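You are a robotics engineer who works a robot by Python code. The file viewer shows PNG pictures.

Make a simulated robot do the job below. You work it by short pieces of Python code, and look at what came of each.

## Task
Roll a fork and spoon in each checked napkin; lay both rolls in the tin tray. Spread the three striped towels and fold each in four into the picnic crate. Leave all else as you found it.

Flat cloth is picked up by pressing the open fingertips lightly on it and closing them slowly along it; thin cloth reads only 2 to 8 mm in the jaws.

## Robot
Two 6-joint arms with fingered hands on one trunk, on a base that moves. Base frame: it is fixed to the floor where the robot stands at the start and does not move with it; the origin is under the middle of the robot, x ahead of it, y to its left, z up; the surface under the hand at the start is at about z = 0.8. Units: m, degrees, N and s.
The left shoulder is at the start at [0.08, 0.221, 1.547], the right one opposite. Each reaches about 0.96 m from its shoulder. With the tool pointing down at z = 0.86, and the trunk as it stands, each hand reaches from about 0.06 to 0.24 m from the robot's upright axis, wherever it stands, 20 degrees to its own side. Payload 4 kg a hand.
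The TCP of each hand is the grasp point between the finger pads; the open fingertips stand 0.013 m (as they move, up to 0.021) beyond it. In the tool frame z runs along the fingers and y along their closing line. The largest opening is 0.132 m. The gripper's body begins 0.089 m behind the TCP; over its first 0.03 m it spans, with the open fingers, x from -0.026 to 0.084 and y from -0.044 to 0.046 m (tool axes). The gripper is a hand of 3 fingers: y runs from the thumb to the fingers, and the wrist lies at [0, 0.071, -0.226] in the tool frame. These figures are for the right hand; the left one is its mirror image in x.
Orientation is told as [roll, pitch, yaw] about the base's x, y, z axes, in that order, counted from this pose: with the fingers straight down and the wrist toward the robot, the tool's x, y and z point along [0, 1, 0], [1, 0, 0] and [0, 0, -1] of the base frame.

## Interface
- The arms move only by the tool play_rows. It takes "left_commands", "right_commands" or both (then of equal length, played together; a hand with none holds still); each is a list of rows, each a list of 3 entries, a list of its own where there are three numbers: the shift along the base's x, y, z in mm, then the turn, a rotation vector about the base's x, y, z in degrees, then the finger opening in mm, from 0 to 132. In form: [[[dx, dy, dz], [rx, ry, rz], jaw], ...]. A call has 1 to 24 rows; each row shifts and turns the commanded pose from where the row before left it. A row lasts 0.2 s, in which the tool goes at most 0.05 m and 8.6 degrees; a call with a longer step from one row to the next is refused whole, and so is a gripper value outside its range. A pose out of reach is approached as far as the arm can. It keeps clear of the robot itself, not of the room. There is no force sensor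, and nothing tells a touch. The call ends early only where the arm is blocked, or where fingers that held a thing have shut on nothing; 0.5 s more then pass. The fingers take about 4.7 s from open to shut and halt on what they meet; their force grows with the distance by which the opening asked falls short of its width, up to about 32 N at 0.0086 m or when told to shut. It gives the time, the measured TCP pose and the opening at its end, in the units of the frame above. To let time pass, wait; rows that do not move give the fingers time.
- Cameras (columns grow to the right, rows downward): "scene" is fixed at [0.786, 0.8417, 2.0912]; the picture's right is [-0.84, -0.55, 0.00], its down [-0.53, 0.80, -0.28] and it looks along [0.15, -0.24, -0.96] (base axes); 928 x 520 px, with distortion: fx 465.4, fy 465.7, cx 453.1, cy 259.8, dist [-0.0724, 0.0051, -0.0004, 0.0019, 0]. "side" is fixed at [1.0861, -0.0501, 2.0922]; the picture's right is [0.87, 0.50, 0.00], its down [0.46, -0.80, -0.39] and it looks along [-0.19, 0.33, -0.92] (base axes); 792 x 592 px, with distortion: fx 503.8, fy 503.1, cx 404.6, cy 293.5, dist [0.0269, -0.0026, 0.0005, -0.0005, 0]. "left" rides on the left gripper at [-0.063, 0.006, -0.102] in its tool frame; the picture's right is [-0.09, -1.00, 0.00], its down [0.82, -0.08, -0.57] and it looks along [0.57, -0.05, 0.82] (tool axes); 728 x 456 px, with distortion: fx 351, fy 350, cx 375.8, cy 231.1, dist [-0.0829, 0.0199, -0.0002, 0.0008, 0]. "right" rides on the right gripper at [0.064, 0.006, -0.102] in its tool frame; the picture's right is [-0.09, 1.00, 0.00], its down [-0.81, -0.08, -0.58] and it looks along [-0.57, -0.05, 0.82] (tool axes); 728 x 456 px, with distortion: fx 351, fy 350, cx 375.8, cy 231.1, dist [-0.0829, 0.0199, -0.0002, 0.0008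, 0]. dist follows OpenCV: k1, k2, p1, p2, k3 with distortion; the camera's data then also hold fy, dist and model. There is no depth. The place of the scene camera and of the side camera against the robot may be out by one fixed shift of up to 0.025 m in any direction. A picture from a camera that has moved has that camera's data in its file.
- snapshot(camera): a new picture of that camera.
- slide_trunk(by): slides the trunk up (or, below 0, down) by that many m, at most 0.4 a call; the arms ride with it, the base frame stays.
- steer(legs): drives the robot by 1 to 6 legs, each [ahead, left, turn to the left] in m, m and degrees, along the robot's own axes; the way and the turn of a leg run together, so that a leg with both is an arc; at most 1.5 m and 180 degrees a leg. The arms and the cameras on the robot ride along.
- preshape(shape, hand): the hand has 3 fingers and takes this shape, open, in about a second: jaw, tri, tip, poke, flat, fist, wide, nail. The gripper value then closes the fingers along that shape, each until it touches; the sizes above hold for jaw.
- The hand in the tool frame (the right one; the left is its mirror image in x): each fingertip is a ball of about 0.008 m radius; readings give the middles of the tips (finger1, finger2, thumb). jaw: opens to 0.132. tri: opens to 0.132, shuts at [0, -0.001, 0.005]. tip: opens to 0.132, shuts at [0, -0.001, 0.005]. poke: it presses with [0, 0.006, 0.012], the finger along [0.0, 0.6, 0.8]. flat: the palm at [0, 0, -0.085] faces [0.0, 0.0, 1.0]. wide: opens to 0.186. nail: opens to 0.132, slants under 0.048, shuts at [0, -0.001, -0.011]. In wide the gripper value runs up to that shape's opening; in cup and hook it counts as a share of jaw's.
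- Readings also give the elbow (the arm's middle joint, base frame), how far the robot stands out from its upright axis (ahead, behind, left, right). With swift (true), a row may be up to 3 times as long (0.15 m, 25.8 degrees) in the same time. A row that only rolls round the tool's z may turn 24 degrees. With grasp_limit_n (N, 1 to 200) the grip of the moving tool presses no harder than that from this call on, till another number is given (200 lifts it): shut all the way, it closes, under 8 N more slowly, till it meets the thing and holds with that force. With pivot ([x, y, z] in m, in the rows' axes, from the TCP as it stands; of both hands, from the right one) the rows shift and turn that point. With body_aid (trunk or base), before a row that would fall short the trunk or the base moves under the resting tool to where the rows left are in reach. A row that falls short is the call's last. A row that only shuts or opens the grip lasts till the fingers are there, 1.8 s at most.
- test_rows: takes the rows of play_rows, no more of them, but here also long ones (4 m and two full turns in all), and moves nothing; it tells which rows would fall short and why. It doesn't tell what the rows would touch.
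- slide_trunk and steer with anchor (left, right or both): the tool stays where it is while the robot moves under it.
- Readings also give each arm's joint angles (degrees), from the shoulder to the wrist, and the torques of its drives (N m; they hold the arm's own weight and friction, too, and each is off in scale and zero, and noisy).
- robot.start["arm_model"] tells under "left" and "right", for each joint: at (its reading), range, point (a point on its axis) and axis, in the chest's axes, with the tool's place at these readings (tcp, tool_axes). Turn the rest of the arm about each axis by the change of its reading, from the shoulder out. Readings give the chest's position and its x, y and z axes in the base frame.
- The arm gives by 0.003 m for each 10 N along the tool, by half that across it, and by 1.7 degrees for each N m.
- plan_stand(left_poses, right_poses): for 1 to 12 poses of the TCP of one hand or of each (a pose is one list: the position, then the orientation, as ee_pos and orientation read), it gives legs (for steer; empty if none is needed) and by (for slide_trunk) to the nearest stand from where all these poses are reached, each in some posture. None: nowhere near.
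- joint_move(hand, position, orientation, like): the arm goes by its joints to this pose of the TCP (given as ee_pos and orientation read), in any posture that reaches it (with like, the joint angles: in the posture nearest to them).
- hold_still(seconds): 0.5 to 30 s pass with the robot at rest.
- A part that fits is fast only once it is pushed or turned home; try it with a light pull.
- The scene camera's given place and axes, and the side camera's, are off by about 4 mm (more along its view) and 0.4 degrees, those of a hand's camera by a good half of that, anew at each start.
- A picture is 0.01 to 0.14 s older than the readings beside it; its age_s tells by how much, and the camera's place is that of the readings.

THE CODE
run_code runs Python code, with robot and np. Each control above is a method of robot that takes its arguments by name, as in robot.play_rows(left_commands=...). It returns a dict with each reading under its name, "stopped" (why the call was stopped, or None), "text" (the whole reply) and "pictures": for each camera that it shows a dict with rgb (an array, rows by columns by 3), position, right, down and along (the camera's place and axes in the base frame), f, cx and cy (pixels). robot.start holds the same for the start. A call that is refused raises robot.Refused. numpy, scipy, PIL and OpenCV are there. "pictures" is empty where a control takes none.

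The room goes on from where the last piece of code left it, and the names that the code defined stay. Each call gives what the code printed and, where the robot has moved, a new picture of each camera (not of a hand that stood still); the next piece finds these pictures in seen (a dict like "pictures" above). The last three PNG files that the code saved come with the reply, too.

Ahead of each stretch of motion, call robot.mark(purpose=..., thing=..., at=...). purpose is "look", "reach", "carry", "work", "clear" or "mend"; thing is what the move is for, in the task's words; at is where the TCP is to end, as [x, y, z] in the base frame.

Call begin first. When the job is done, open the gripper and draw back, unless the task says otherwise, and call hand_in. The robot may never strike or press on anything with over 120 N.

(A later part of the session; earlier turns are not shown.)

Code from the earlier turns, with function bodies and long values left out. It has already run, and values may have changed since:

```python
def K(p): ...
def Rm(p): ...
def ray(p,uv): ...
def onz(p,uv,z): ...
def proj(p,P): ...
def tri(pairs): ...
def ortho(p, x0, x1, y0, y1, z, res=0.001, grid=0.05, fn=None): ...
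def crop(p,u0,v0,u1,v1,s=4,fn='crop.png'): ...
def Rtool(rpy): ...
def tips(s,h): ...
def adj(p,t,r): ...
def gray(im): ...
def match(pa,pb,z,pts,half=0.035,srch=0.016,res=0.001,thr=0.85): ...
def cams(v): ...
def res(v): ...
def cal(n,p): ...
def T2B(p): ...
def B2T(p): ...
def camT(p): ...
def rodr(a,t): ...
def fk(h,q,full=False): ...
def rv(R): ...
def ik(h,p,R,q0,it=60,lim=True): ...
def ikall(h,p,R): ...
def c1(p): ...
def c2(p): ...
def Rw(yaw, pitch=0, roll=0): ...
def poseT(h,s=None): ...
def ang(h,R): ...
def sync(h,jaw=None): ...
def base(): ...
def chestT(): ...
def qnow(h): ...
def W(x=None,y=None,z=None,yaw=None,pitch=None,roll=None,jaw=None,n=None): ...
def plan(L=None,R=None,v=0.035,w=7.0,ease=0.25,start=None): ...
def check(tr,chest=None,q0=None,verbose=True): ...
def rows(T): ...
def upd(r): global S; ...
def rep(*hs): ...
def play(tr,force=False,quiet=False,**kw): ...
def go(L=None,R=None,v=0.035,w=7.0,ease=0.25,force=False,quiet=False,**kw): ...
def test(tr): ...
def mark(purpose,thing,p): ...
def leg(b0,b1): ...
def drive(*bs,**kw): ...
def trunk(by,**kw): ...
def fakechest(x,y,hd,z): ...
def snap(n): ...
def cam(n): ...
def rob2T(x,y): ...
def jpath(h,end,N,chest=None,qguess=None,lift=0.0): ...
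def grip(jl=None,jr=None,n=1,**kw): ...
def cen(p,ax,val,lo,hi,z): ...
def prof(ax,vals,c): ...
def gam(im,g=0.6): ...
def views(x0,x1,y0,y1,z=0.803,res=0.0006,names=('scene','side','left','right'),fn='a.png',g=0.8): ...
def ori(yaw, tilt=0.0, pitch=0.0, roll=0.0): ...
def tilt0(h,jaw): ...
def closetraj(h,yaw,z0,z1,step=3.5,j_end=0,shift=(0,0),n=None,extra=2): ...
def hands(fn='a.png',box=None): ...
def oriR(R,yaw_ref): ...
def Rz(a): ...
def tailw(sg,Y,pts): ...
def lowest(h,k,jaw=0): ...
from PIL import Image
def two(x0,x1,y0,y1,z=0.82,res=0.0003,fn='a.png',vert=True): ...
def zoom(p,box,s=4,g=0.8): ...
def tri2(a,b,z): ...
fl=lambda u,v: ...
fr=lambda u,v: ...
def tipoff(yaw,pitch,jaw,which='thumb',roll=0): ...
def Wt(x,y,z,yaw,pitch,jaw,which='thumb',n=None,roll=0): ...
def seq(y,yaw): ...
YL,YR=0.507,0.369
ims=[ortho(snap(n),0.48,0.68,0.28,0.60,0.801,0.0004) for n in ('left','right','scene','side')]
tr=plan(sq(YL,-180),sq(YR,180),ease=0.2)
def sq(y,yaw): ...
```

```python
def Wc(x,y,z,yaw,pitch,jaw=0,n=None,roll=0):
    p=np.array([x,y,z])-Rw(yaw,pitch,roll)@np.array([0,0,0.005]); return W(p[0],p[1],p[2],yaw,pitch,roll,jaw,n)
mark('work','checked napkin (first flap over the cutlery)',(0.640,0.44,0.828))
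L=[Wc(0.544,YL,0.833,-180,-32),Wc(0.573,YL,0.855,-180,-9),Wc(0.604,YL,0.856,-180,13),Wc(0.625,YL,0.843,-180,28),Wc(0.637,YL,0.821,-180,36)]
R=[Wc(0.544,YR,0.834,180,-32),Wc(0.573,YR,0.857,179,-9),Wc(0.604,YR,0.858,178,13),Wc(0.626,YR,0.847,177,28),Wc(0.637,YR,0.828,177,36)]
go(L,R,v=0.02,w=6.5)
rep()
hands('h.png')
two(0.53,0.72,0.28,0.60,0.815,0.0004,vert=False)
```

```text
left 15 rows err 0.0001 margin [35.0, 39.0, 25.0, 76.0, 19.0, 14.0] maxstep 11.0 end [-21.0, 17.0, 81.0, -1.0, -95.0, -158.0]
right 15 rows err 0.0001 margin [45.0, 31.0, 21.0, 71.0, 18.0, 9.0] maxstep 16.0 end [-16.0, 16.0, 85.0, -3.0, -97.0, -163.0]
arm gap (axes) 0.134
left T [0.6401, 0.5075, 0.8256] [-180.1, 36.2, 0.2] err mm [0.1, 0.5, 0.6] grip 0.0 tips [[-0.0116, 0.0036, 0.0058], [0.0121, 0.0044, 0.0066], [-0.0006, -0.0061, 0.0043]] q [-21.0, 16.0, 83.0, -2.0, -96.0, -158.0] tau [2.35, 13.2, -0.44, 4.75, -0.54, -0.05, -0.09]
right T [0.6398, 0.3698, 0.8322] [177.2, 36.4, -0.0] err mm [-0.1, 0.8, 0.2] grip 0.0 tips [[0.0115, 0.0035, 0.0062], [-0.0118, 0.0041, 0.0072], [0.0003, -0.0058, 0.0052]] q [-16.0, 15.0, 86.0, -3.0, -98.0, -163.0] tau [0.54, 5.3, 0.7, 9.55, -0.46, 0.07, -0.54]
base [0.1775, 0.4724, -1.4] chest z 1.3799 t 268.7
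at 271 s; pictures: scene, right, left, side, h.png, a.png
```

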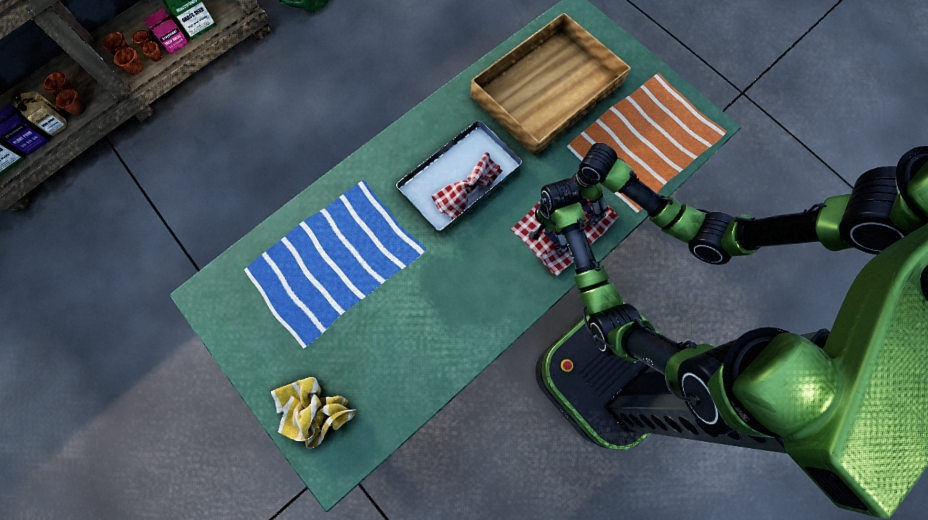

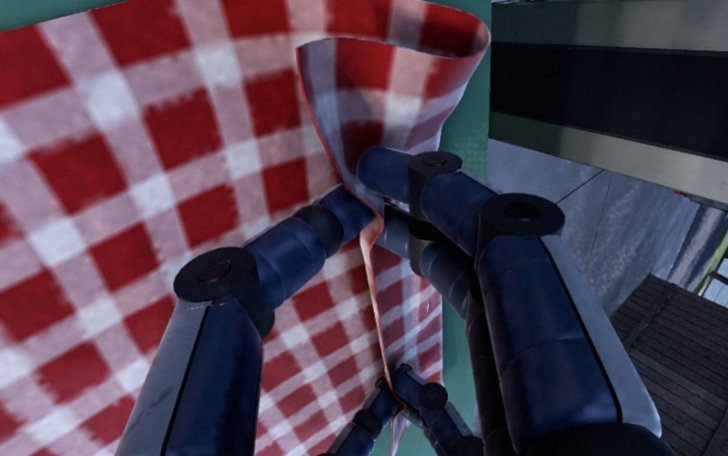

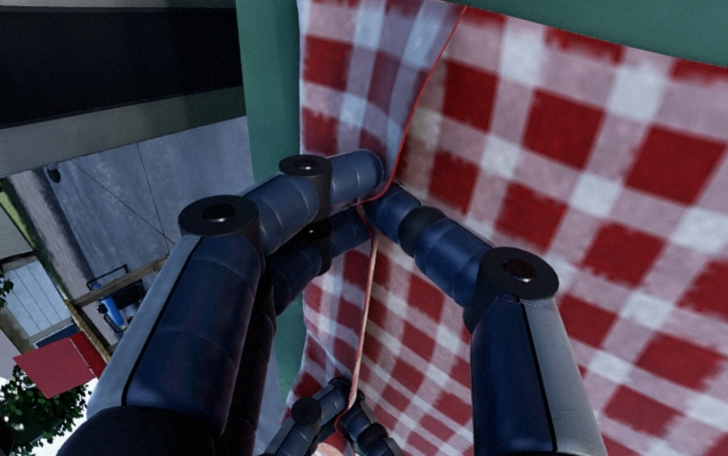

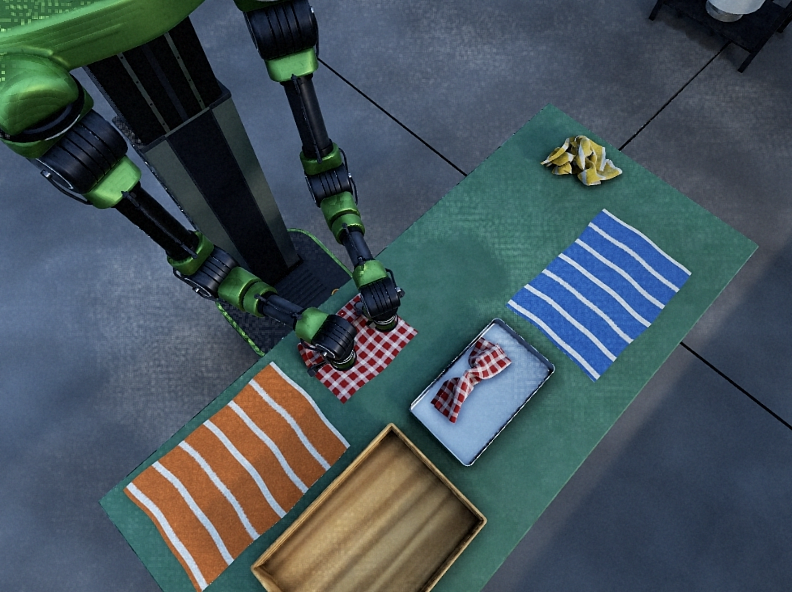

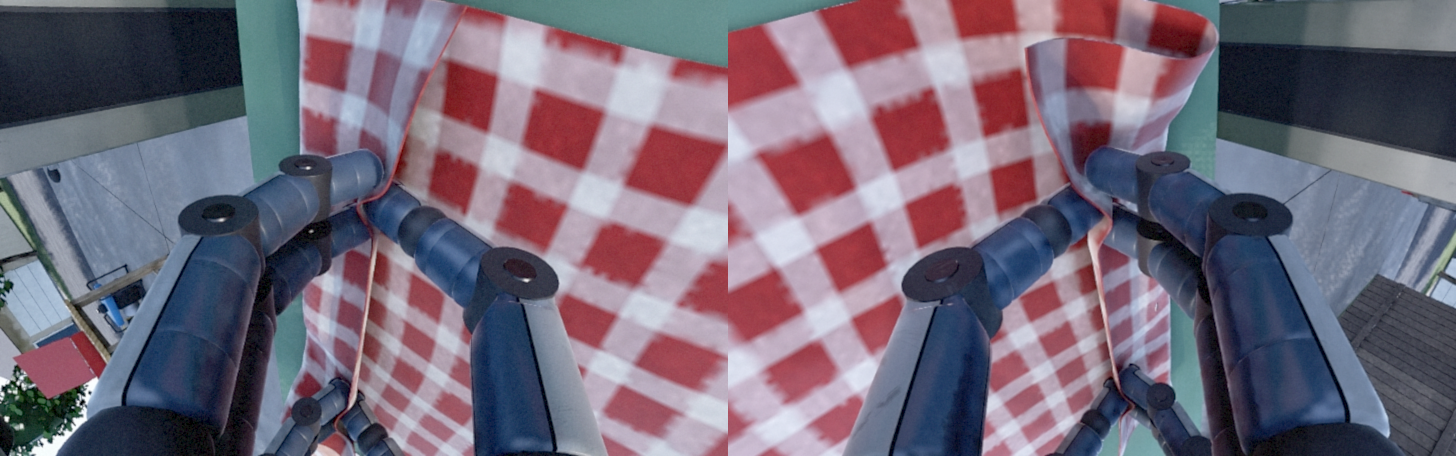

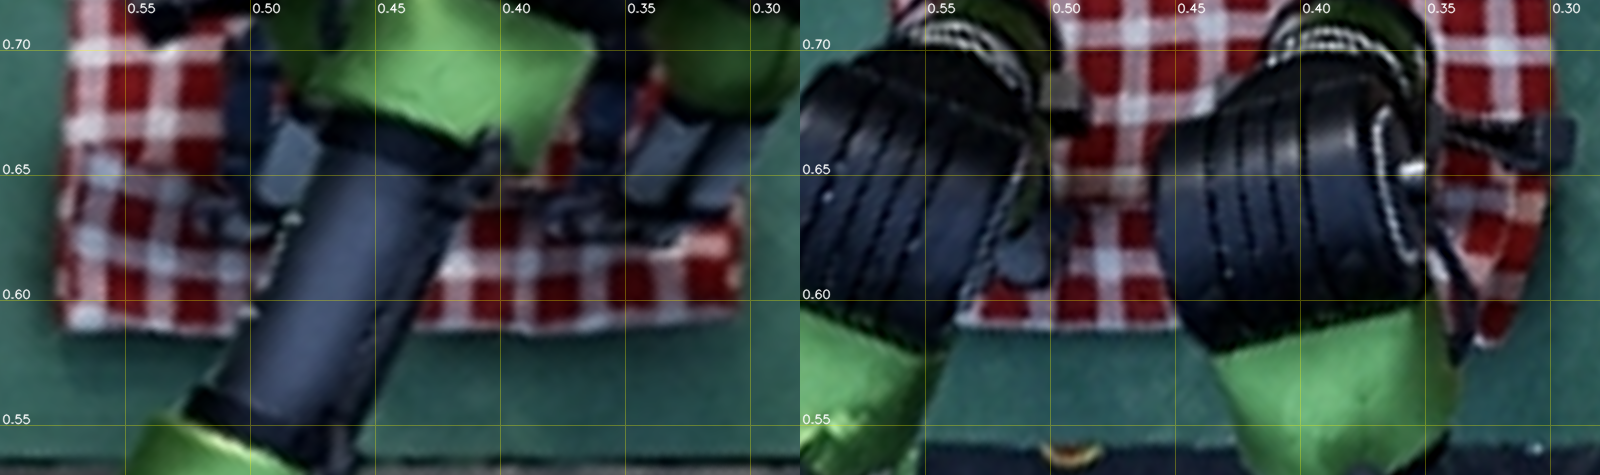

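```python
mark('reach','checked napkin (far edge)',(0.752,0.44,0.81))
L=[W(0.640,YL,0.8285,-180,36,0,16,n=3),W(jaw=16,n=1),W(0.668,YL,0.827,-180,32,0,16,n=3),W(0.71,YL,0.845,-180,16,0,30,n=3),W(0.750,YL,0.838,-180,0,0,38,n=3)]
R=[W(0.640,YR,0.833,177,36,0,16,n=3),W(jaw=16,n=1),W(0.668,YR,0.830,177,32,0,16,n=3),W(0.71,YR,0.847,178,16,0,30,n=3),W(0.750,YR,0.838,179,0,0,38,n=3)]
go(L,R,ease=0.1)
rep()
ims=[ortho(snap(n),0.56,0.82,0.28,0.60,0.802,0.0004) for n in ('left','right','scene','side')]
Image.fromarray(np.vstack([np.hstack(ims[:2]),np.hstack(ims[2:])])).save('a.png')
```

```text
left 14 rows err 0.0001 margin [85.0, 78.0, 56.0, 148.0, 19.0, 13.0] maxstep 5.0 end [-22.0, 12.0, 91.0, -16.0, -67.0, -155.0]
right 14 rows err 0.0001 margin [90.0, 76.0, 53.0, 152.0, 17.0, 8.0] maxstep 6.0 end [-17.0, 10.0, 94.0, -12.0, -66.0, -162.0]
arm gap (axes) 0.134
left T [0.7497, 0.5071, 0.8384] [-180.0, 0.1, 0.1] err mm [-0.3, 0.1, 0.4] grip 0.0374 tips [[-0.0117, 0.027, 0.0046], [0.012, 0.0271, 0.0055], [0.0002, -0.0282, 0.0039]] q [-23.0, 12.0, 92.0, -17.0, -67.0, -155.0] tau [1.06, 12.59, -0.03, 6.74, -0.09, 0.56, 0.12]
right T [0.7493, 0.3693, 0.838] [179.0, 0.1, -0.1] err mm [-0.7, 0.3, 0.0] grip 0.0378 tips [[0.0122, 0.0271, 0.0054], [-0.0116, 0.0267, 0.0049], [0.0004, -0.0277, 0.004]] q [-17.0, 10.0, 95.0, -12.0, -66.0, -162.0] tau [-0.14, 4.11, -0.16, 9.0, -0.27, 0.39, -0.38]
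base [0.1775, 0.4724, -1.4] chest z 1.3799 t 276.9
at 277 s; pictures: scene, right, left, side, a.png
```

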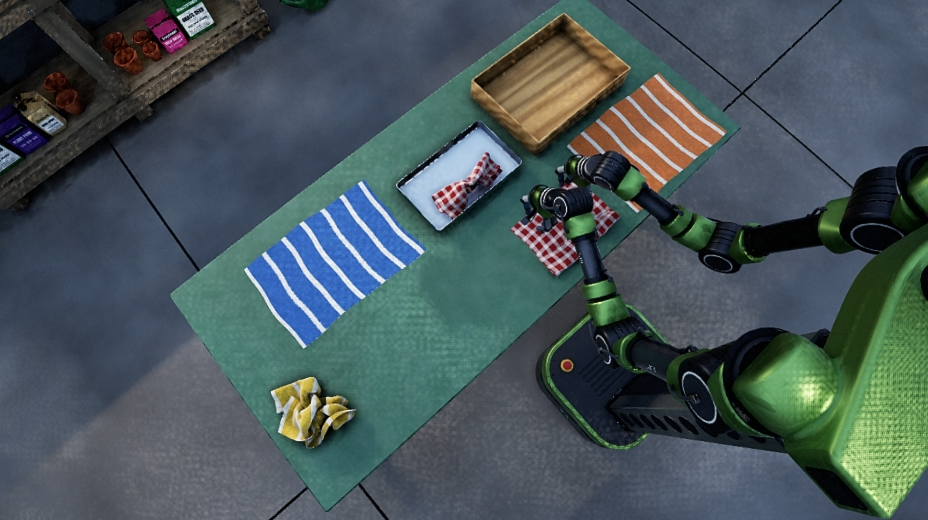

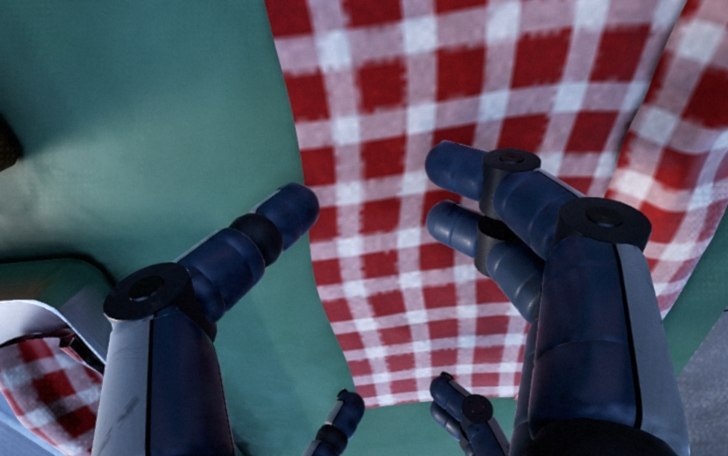

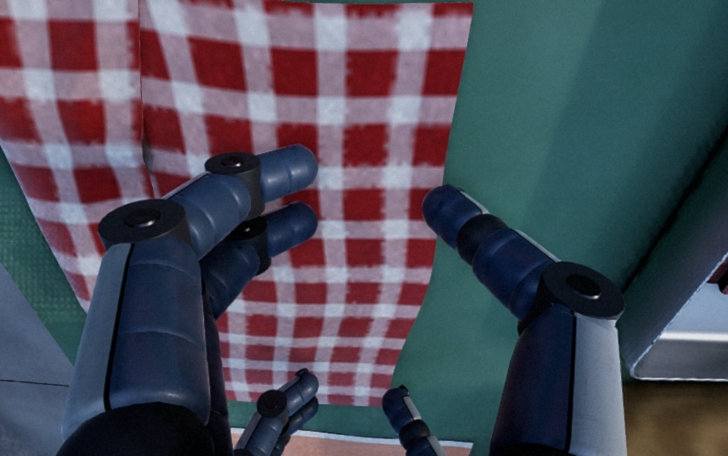

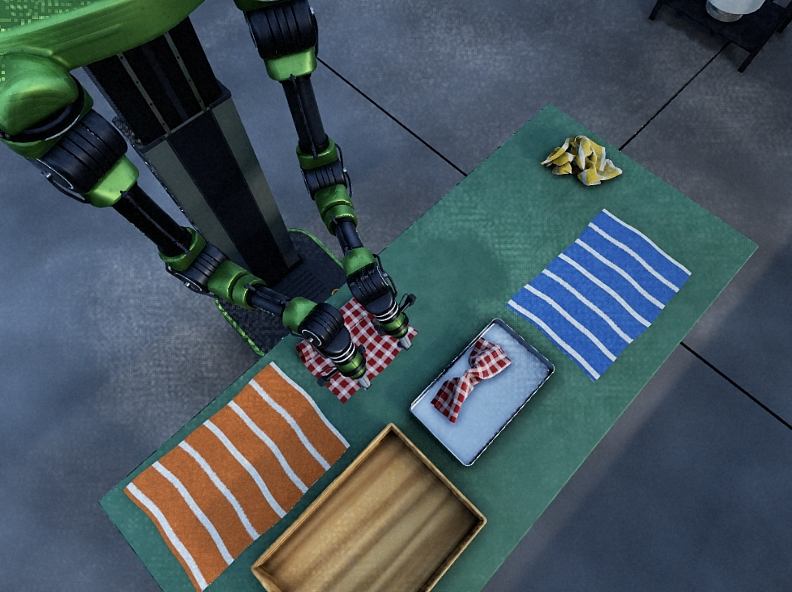

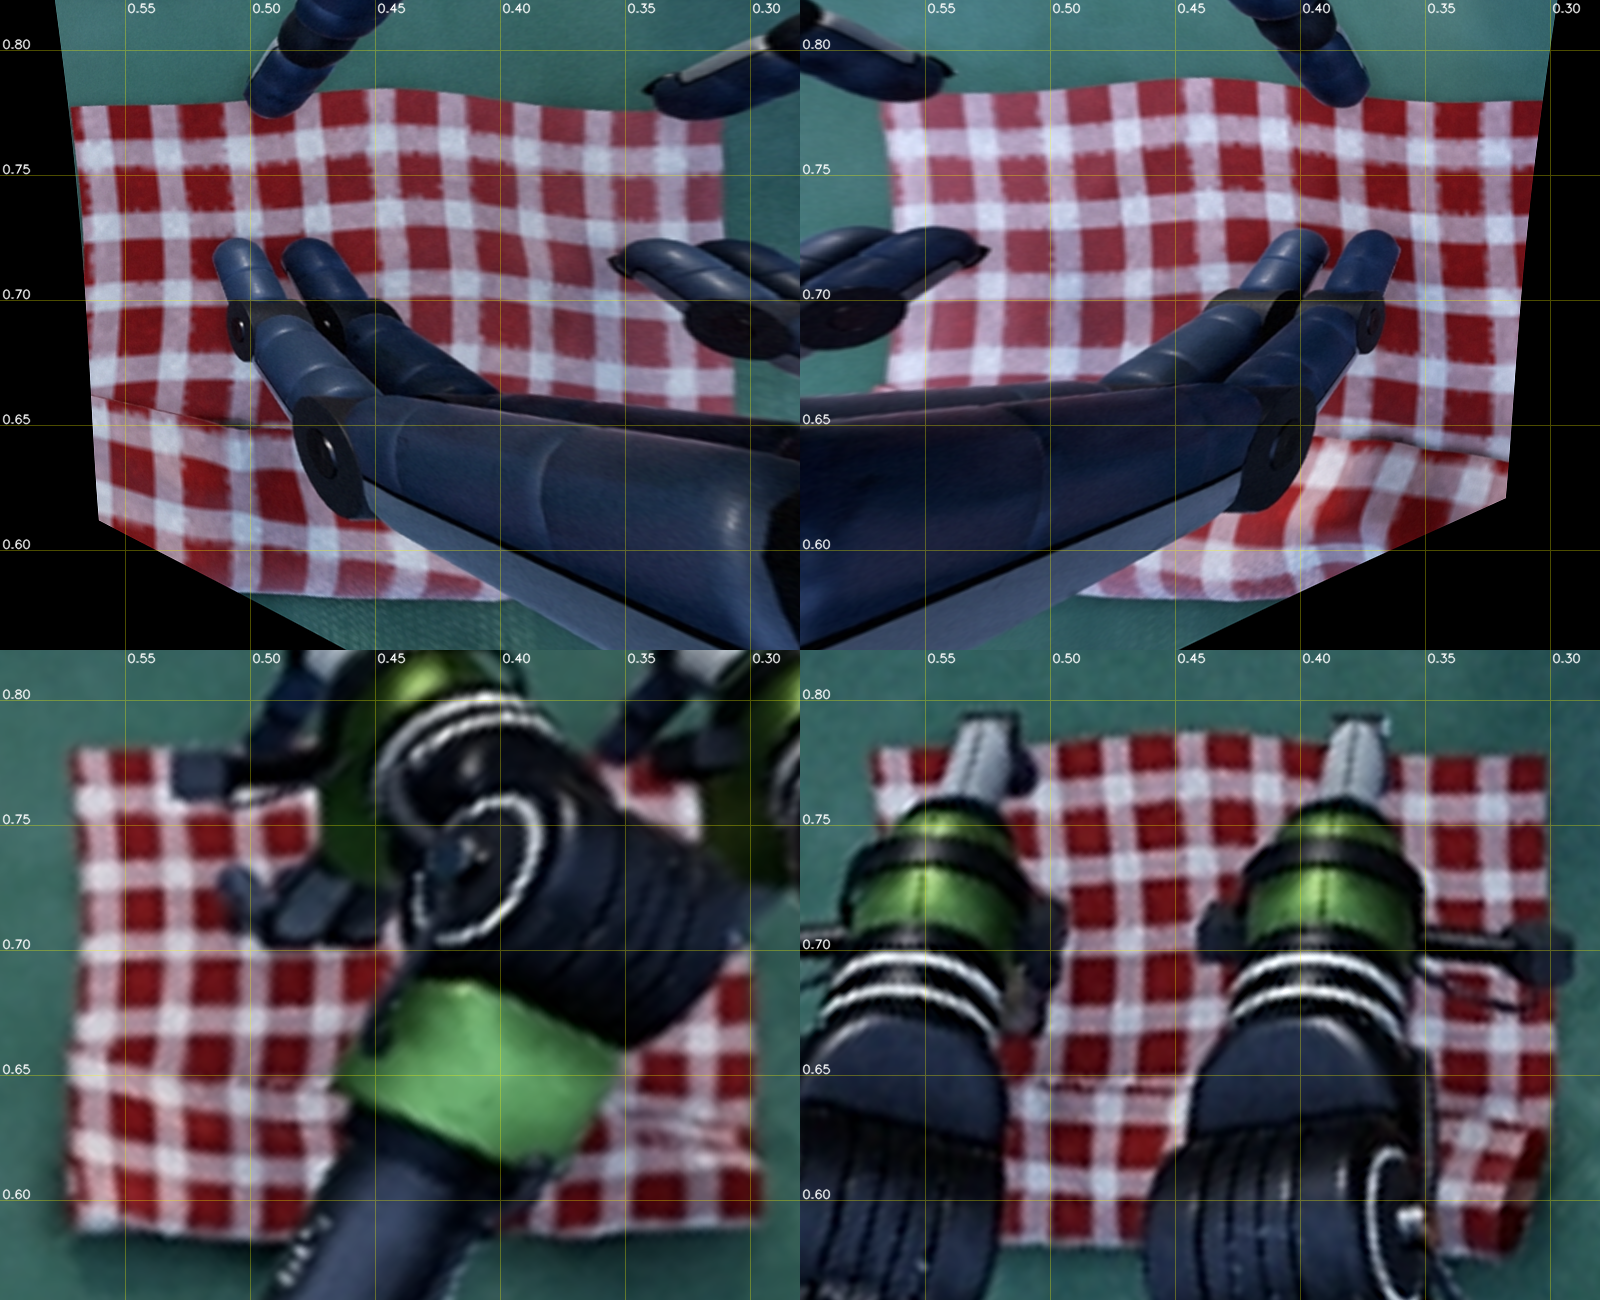

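```python
oL=ori(-180,tilt0('left',38)); oR=ori(179,tilt0('right',38)); print(oL,oR)
go([W(0.7455,YL,0.822,*oL,38,n=2),W(0.7455,YL,0.8097,*oL,38,n=2)],[W(0.7445,YR,0.822,*oR,38,n=2),W(0.7445,YR,0.8097,*oR,38,n=2)],quiet=True)
rep()
tr={'left':closetraj('left',-180,0.8097,0.8097),'right':closetraj('right',179,0.8097,0.8097)}
print(np.round(tr['left'],4))
```

```text
{'yaw': np.float64(-179.99999999999997), 'pitch': np.float64(1.9564285773282715), 'roll': np.float64(-0.0)} {'yaw': np.float64(178.9999682755811), 'pitch': np.float64(0.4563590595749716), 'roll': np.float64(0.007965945496930967)}
Traceback (most recent call last):
  File "code110", line 2, in <module>
    go([W(0.7455,YL,0.822,*oL,38,n=2),W(0.7455,YL,0.8097,*oL,38,n=2)],[W(0.7445,YR,0.822,*oR,38,n=2),W(0.7445,YR,0.8097,*oR,38,n=2)],quiet=True)
    ~~^^^^^^^^^^^^^^^^^^^^^^^^^^^^^^^^^^^^^^^^^^^^^^^^^^^^^^^^^^^^^^^^^^^^^^^^^^^^^^^^^^^^^^^^^^^^^^^^^^^^^^^^^^^^^^^^^^^^^^^^^^^^^^^^^^^^^^^^^^
  File "code9", line 95, in go
    def go(L=None,R=None,v=0.035,w=7.0,ease=0.25,force=False,quiet=False,**kw): return play(plan(L,R,v,w,ease),force,quiet,**kw)
                                                                                            ~~~~^^^^^^^^^^^^^^
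  File "code9", line 30, in plan
    for k in ws: P.append(np.array([a if a is not None else b for a,b in zip(k['v'],P[-1])],float))
                          ~~~~~~~~^^^^^^^^^^^^^^^^^^^^^^^^^^^^^^^^^^^^^^^^^^^^^^^^^^^^^^^^^^^^^^^^
ValueError: could not convert string to float: 'yaw'
at 277 s; pictures: none, as the robot has not moved
```

```python
go([W(0.7455,YL,0.822,jaw=38,n=2,**oL),W(0.7455,YL,0.8097,jaw=38,n=2,**oL)],[W(0.7445,YR,0.822,jaw=38,n=2,**oR),W(0.7445,YR,0.8097,jaw=38,n=2,**oR)],quiet=True)
rep()
tr={'left':closetraj('left',-180,0.8097,0.8097),'right':closetraj('right',179,0.8097,0.8097)}
print(np.round(tr['left'],4))
```

```text
left T [0.7459, 0.5071, 0.8142] [-180.0, 1.2, -0.0] err mm [0.4, 0.1, 4.5] grip 0.0382 tips [[-0.0117, 0.027, 0.0046], [0.012, 0.0271, 0.0055], [-0.0003, -0.0261, 0.0036]] q [-23.0, 11.0, 88.0, -16.0, -64.0, -154.0] tau [0.61, 7.4, 0.09, 2.43, 0.76, -0.08, 0.16]
right T [0.7448, 0.3692, 0.8144] [179.0, 0.2, -0.1] err mm [0.3, 0.2, 4.7] grip 0.0386 tips [[0.0122, 0.0271, 0.0054], [-0.0116, 0.0267, 0.0049], [0.0004, -0.0277, 0.004]] q [-17.0, 9.0, 92.0, -12.0, -62.0, -161.0] tau [-0.89, 0.85, 0.84, 4.86, 0.36, 0.2, -0.34]
base [0.1774, 0.4724, -1.4] chest z 1.3802 t 278.5
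[[   0.7455    0.507     0.8097 -180.        1.9564    0.       38.    ]
 [   0.7455    0.507     0.8097 -180.        1.9564   -0.       34.2   ]
 [   0.7455    0.507     0.8097 -180.        2.0431   -0.       30.4   ]
 [   0.7455    0.507     0.8097 -180.        2.1438   -0.       26.6   ]
 [   0.7455    0.507     0.8097 -180.        2.2623   -0.       22.8   ]
 [   0.7455    0.507     0.8097 -180.        2.4037   -0.       19.    ]
 [   0.7455    0.507     0.8097 -180.        2.5754   -0.       15.2   ]
 [   0.7455    0.507     0.8097 -180.        2.7882   -0.       11.4   ]
 [   0.7455    0.507     0.8097 -180.        3.059    -0.        7.6   ]
 [   0.7455    0.507     0.8097 -180.        3.4152   -0.        3.8   ]
 [   0.7455    0.507     0.8097 -180.        3.8744   -0.        0.    ]
 [   0.7455    0.507     0.8097 -180.        3.8744   -0.        0.    ]
 [   0.7455    0.507     0.8097 -180.        3.8744   -0.        0.    ]]
at 279 s; pictures: scene, right, left, side
```

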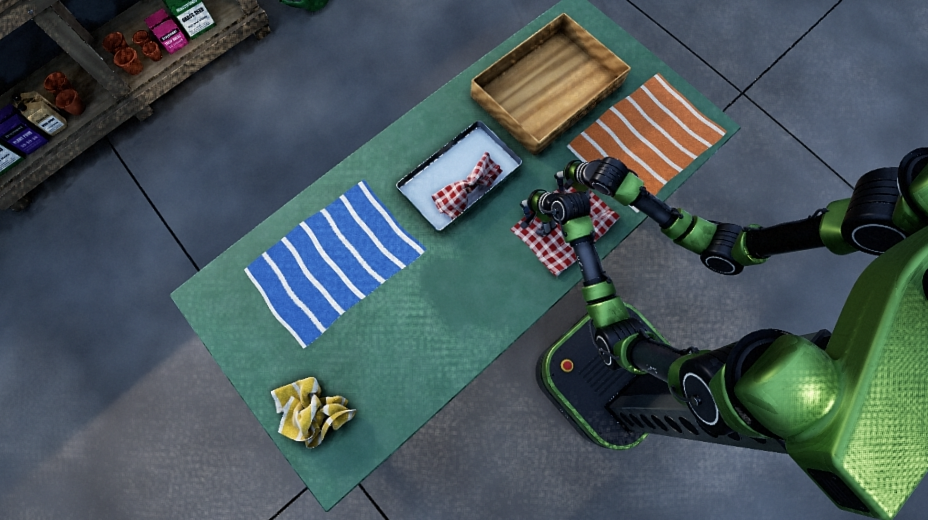

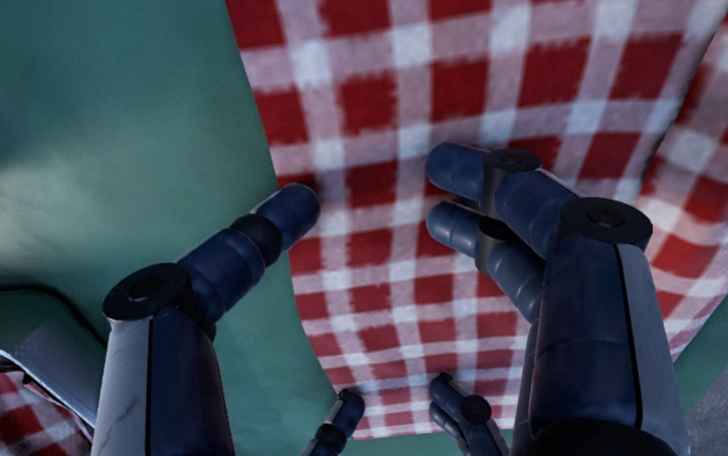

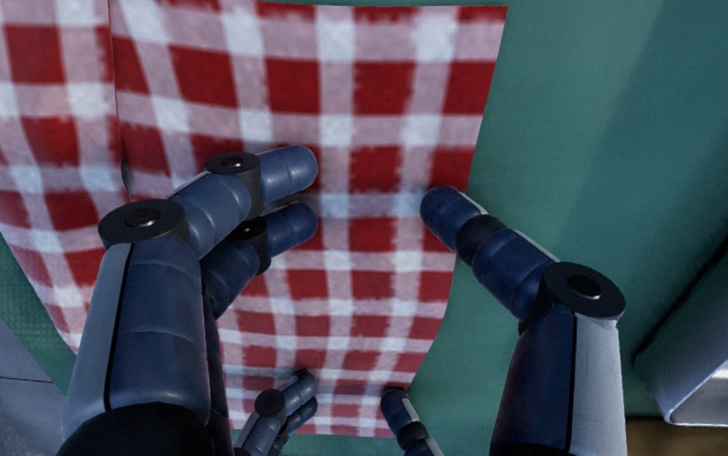

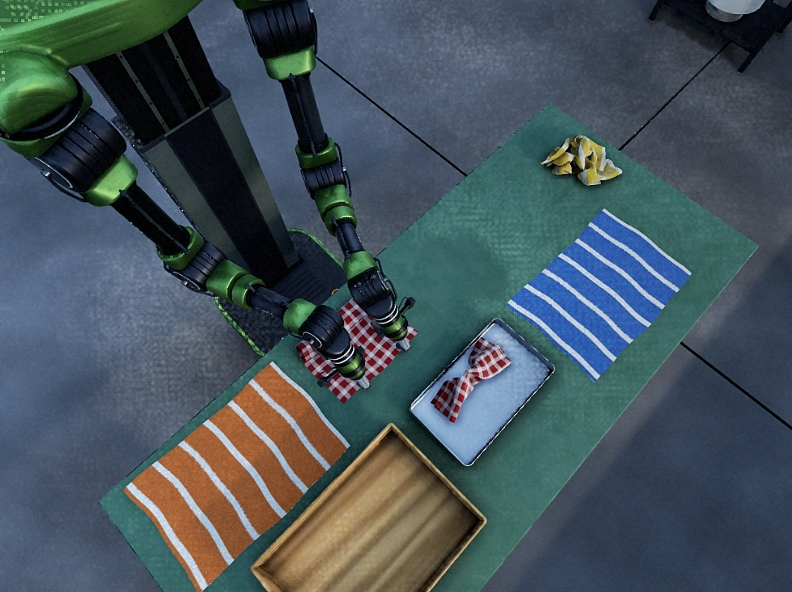

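```python
play(tr,quiet=True,grasp_limit_n=13)
rep()
hands('b.png')
mark('work','checked napkin (roll the tail over)',(0.60,0.44,0.83))
go([W(0.744,YL,0.828,-180,0,0,0,n=3)],[W(0.743,YR,0.828,179,0,0,0,n=3)],quiet=True)
rep()
hands('h.png')
```

```text
left T [0.7449, 0.5067, 0.8118] [-180.1, 3.7, -0.1] err mm [-0.6, -0.3, 2.1] grip 0.0062 tips [[-0.0119, 0.0055, 0.0027], [0.0117, 0.0059, 0.0027], [-0.0004, -0.0059, 0.0017]] q [-22.0, 13.0, 87.0, -15.0, -66.0, -155.0] tau [2.61, 11.58, 0.25, 5.06, -0.32, 0.36, -0.01]
right T [0.744, 0.3699, 0.812] [179.1, 2.0, -0.1] err mm [-0.5, 0.9, 2.3] grip 0.007 tips [[0.0121, 0.0064, 0.0029], [-0.0115, 0.0068, 0.0031], [0.0, -0.0049, 0.0012]] q [-17.0, 10.0, 91.0, -11.0, -64.0, -162.0] tau [-0.06, 2.61, 1.16, 7.01, -0.26, 0.53, -0.35]
base [0.1775, 0.4724, -1.4] chest z 1.38 t 281.6
left T [0.7434, 0.5067, 0.8287] [-180.1, 0.1, -0.1] err mm [-0.6, -0.3, 0.7] grip 0.0059 tips [[-0.0119, 0.0055, 0.0027], [0.0117, 0.0059, 0.0027], [-0.0004, -0.0059, 0.0017]] q [-23.0, 10.0, 92.0, -17.0, -66.0, -154.0] tau [2.47, 12.19, -0.24, 6.98, -0.43, 0.38, -0.12]
right T [0.742, 0.3694, 0.8284] [179.1, 0.2, -0.2] err mm [-1.0, 0.4, 0.4] grip 0.0055 tips [[0.0121, 0.0064, 0.0029], [-0.0115, 0.0068, 0.0031], [0.0, -0.0049, 0.0012]] q [-18.0, 8.0, 95.0, -12.0, -65.0, -162.0] tau [0.19, 4.98, 1.11, 9.21, -0.43, 0.46, -0.5]
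base [0.1775, 0.4724, -1.4] chest z 1.3799 t 283.0
at 283 s; pictures: scene, right, left, side, b.png, h.png
```

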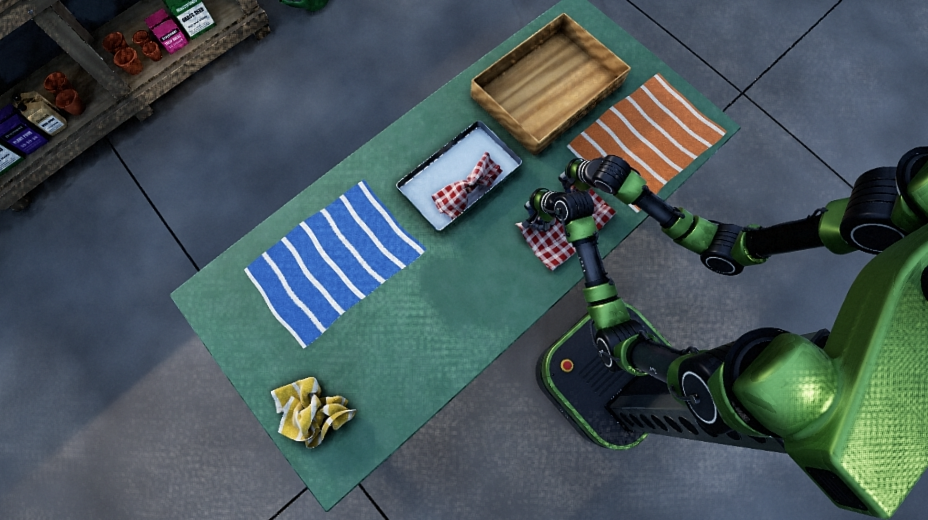

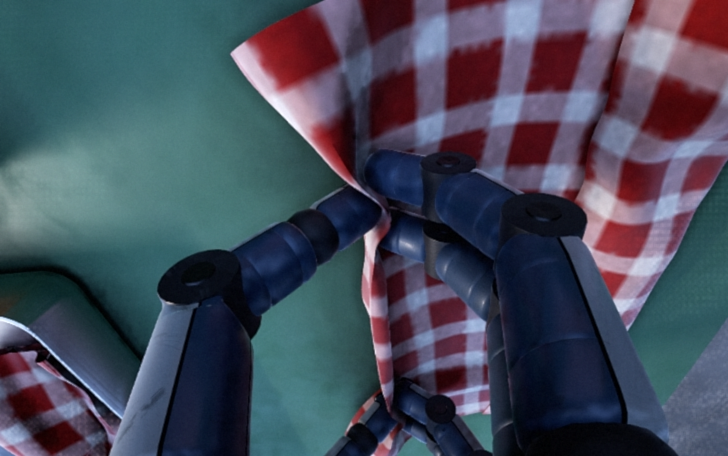

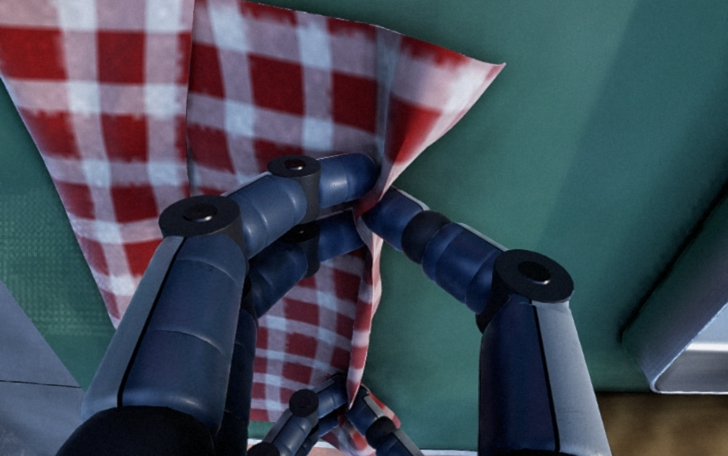

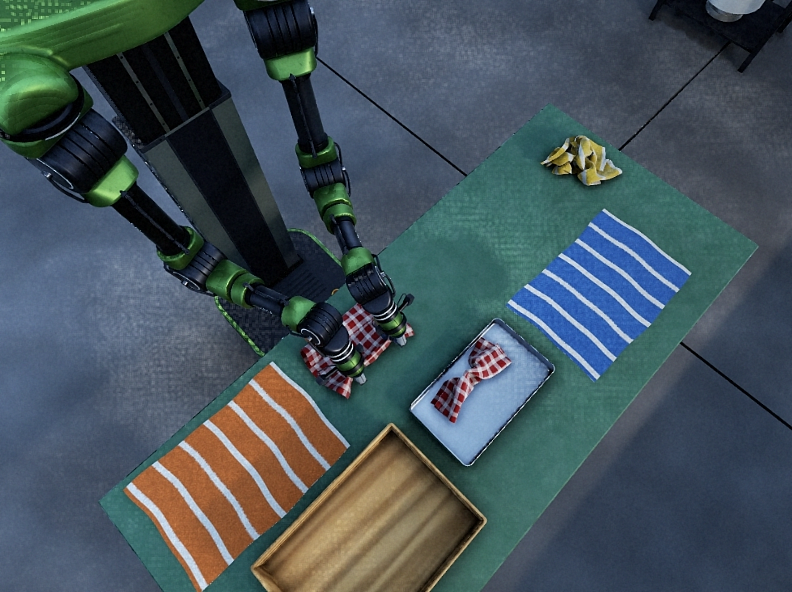

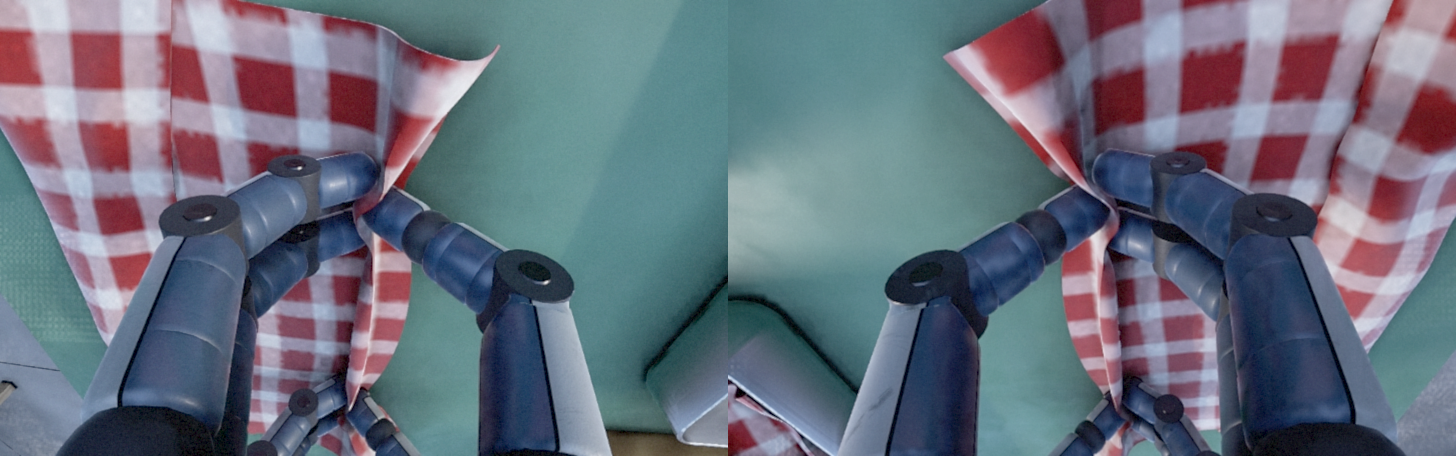

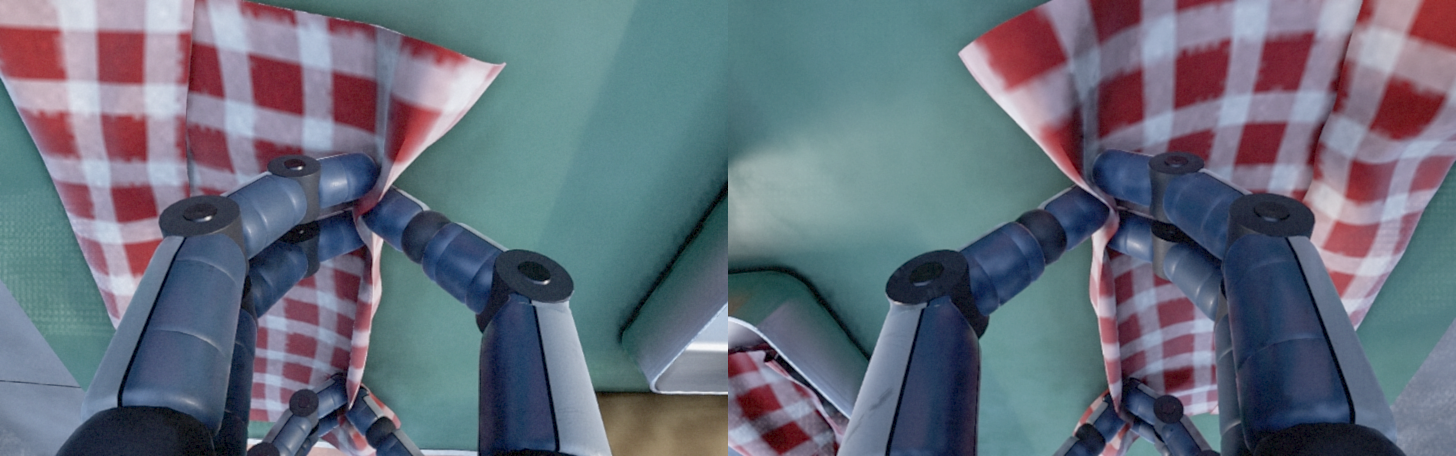

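```python
def sq(y,yaw,zf): return [Wc(0.719,y,0.862,yaw,-14),Wc(0.680,y,0.886,yaw,-28),Wc(0.635,y,0.886,yaw,-40),Wc(0.598,y,0.865,yaw,-48),Wc(0.577,y,zf,yaw,-50)]
go(sq(YL,-180,0.828),sq(YR,180,0.830),v=0.024,w=6.5)
rep()
hands('h.png')
two(0.53,0.72,0.28,0.60,0.815,0.0004,vert=False)
```

```text
left 12 rows err 0.0001 margin [45.0, 41.0, 30.0, 69.0, 49.0, 18.0] maxstep 13.0 end [-62.0, -25.0, 104.0, -95.0, -64.0, -78.0]
right 12 rows err 0.0001 margin [57.0, 34.0, 27.0, 63.0, 51.0, 10.0] maxstep 17.0 end [-50.0, -32.0, 108.0, -101.0, -50.0, -72.0]
arm gap (axes) 0.137
left T [0.5721, 0.507, 0.8323] [-179.8, -50.1, 0.0] err mm [-1.1, 0.0, 1.1] grip 0.0055 tips [[-0.0119, 0.0055, 0.0027], [0.0117, 0.0059, 0.0027], [-0.0003, -0.0046, 0.0009]] q [-63.0, -25.0, 104.0, -95.0, -65.0, -78.0] tau [1.63, 0.79, -0.18, 5.42, -0.68, -0.41, -0.01]
right T [0.5723, 0.3693, 0.834] [180.1, -50.2, -0.1] err mm [-0.9, 0.3, 0.8] grip 0.0051 tips [[0.0121, 0.0064, 0.0029], [-0.0115, 0.0068, 0.0031], [0.0, -0.0049, 0.0012]] q [-51.0, -32.0, 108.0, -102.0, -51.0, -72.0] tau [0.27, -6.94, 0.29, 8.84, -0.4, -0.17, -0.55]
base [0.1775, 0.4724, -1.4] chest z 1.3799 t 286.0
at 286 s; pictures: scene, right, left, side, h.png, a.png
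```

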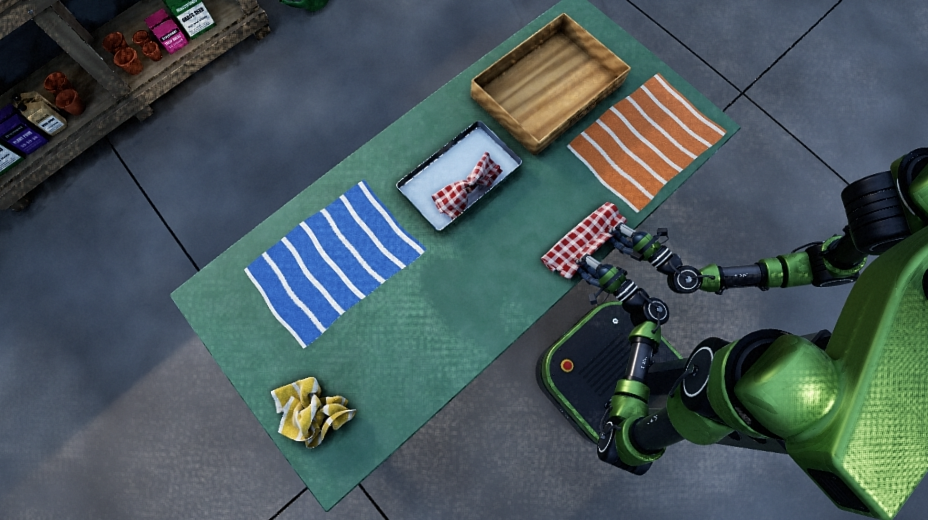

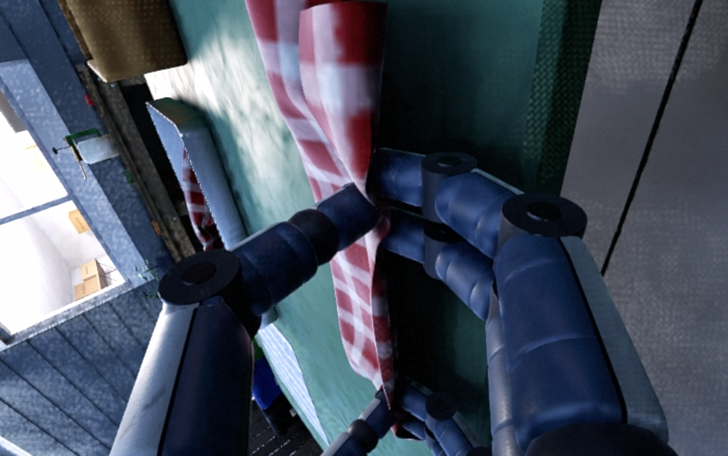

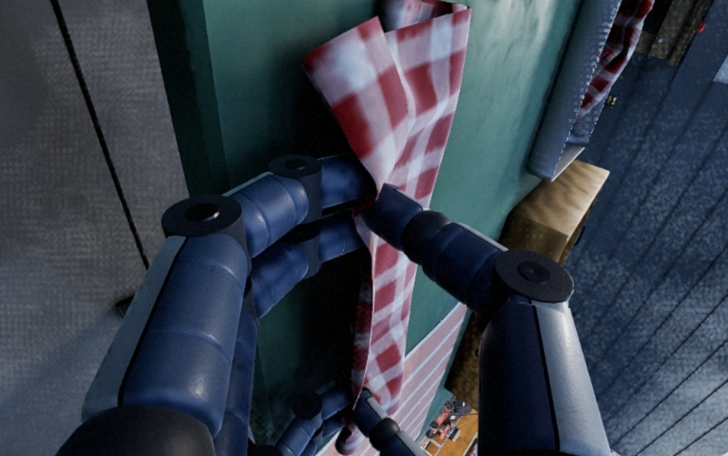

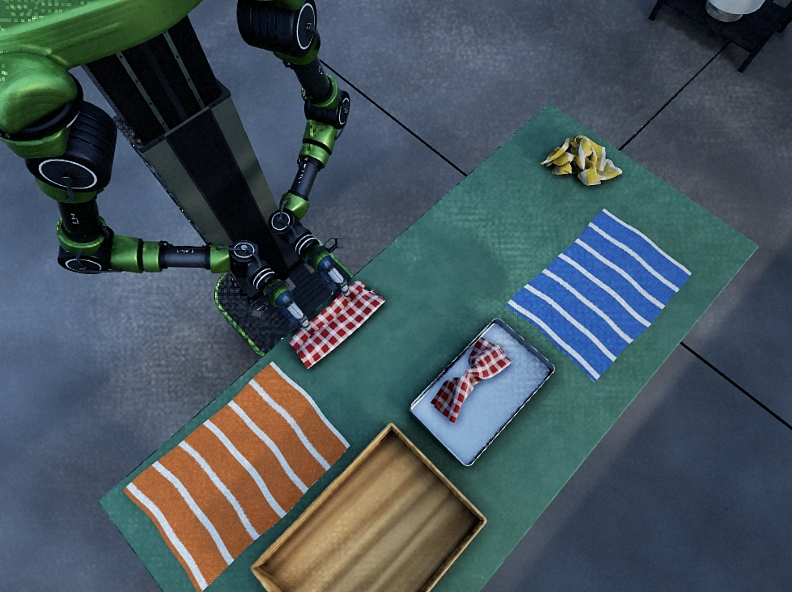

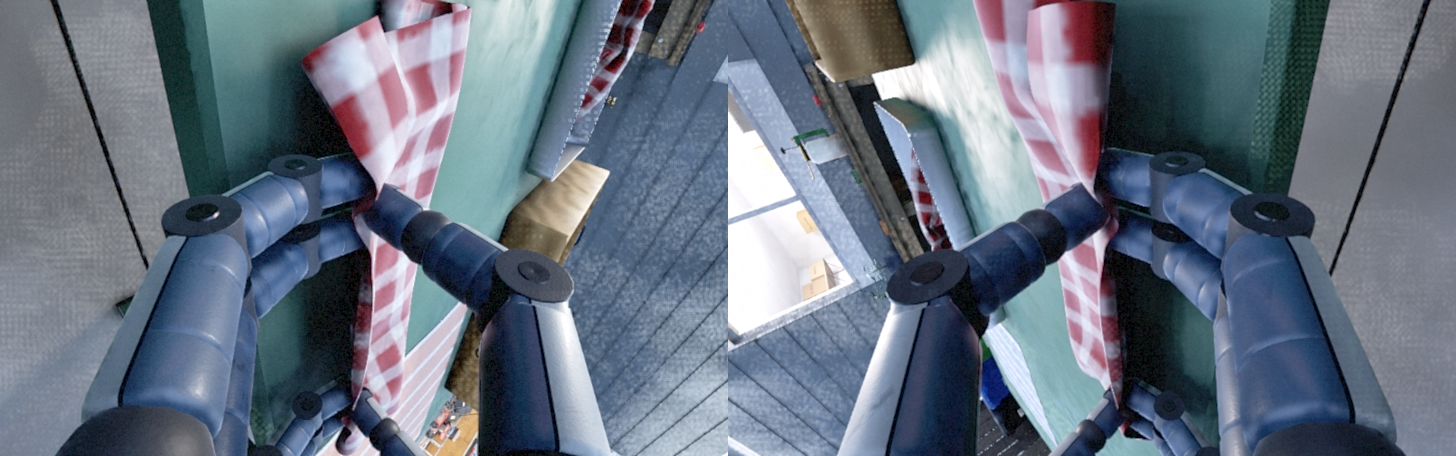

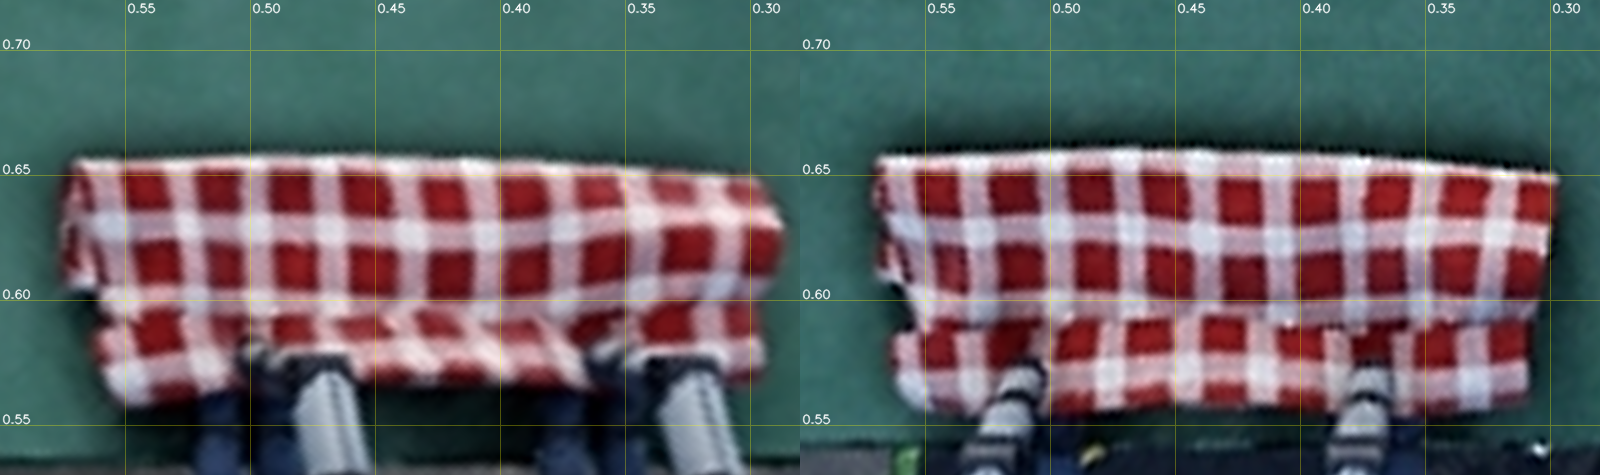

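```python
mark('clear','checked napkin roll',(0.56,0.44,0.88))
def sq(y,yaw): return [Wc(0.579,y,0.821,yaw,-50,0,n=2),Wt(0.576,y,0.8135,yaw,-50,18,'f',n=3),W(jaw=18,n=1),Wt(0.540,y,0.8135,yaw,-50,18,'f',n=4),W(0.535,y,0.85,yaw,-40,0,34,n=3),W(0.575,y,0.885,yaw,-18,0,56,n=4)]
go(sq(YL,-180),sq(YR,180),ease=0.1)
rep()
hands('h.png')
two(0.53,0.70,0.28,0.60,0.812,0.0004,vert=False)
```

```text
left 18 rows err 0.0001 margin [38.0, 38.0, 22.0, 68.0, 45.0, 41.0] maxstep 12.0 end [-45.0, -18.0, 125.0, -42.0, -66.0, -131.0]
right 18 rows err 0.0001 margin [49.0, 30.0, 18.0, 61.0, 57.0, 30.0] maxstep 15.0 end [-34.0, -24.0, 129.0, -33.0, -57.0, -142.0]
arm gap (axes) 0.138
left T [0.5741, 0.5076, 0.886] [-179.8, -18.1, 0.2] err mm [-0.9, 0.6, 1.0] grip 0.055 tips [[-0.0119, 0.0362, 0.0051], [0.0129, 0.0345, 0.0063], [-0.0001, -0.0368, 0.004]] q [-46.0, -19.0, 126.0, -43.0, -67.0, -130.0] tau [1.7, 2.64, 0.95, 6.43, -0.43, 0.65, 0.11]
right T [0.5744, 0.3692, 0.8859] [180.1, -17.9, -0.1] err mm [-0.6, 0.2, 0.9] grip 0.0554 tips [[0.0123, 0.0358, 0.0052], [-0.0119, 0.0349, 0.0046], [0.0006, -0.0366, 0.0033]] q [-34.0, -24.0, 130.0, -33.0, -57.0, -142.0] tau [-0.79, -3.38, 1.53, 9.46, -0.17, 0.73, -0.48]
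base [0.1775, 0.4724, -1.4] chest z 1.3799 t 291.0
at 291 s; pictures: scene, right, left, side, h.png, a.png
```

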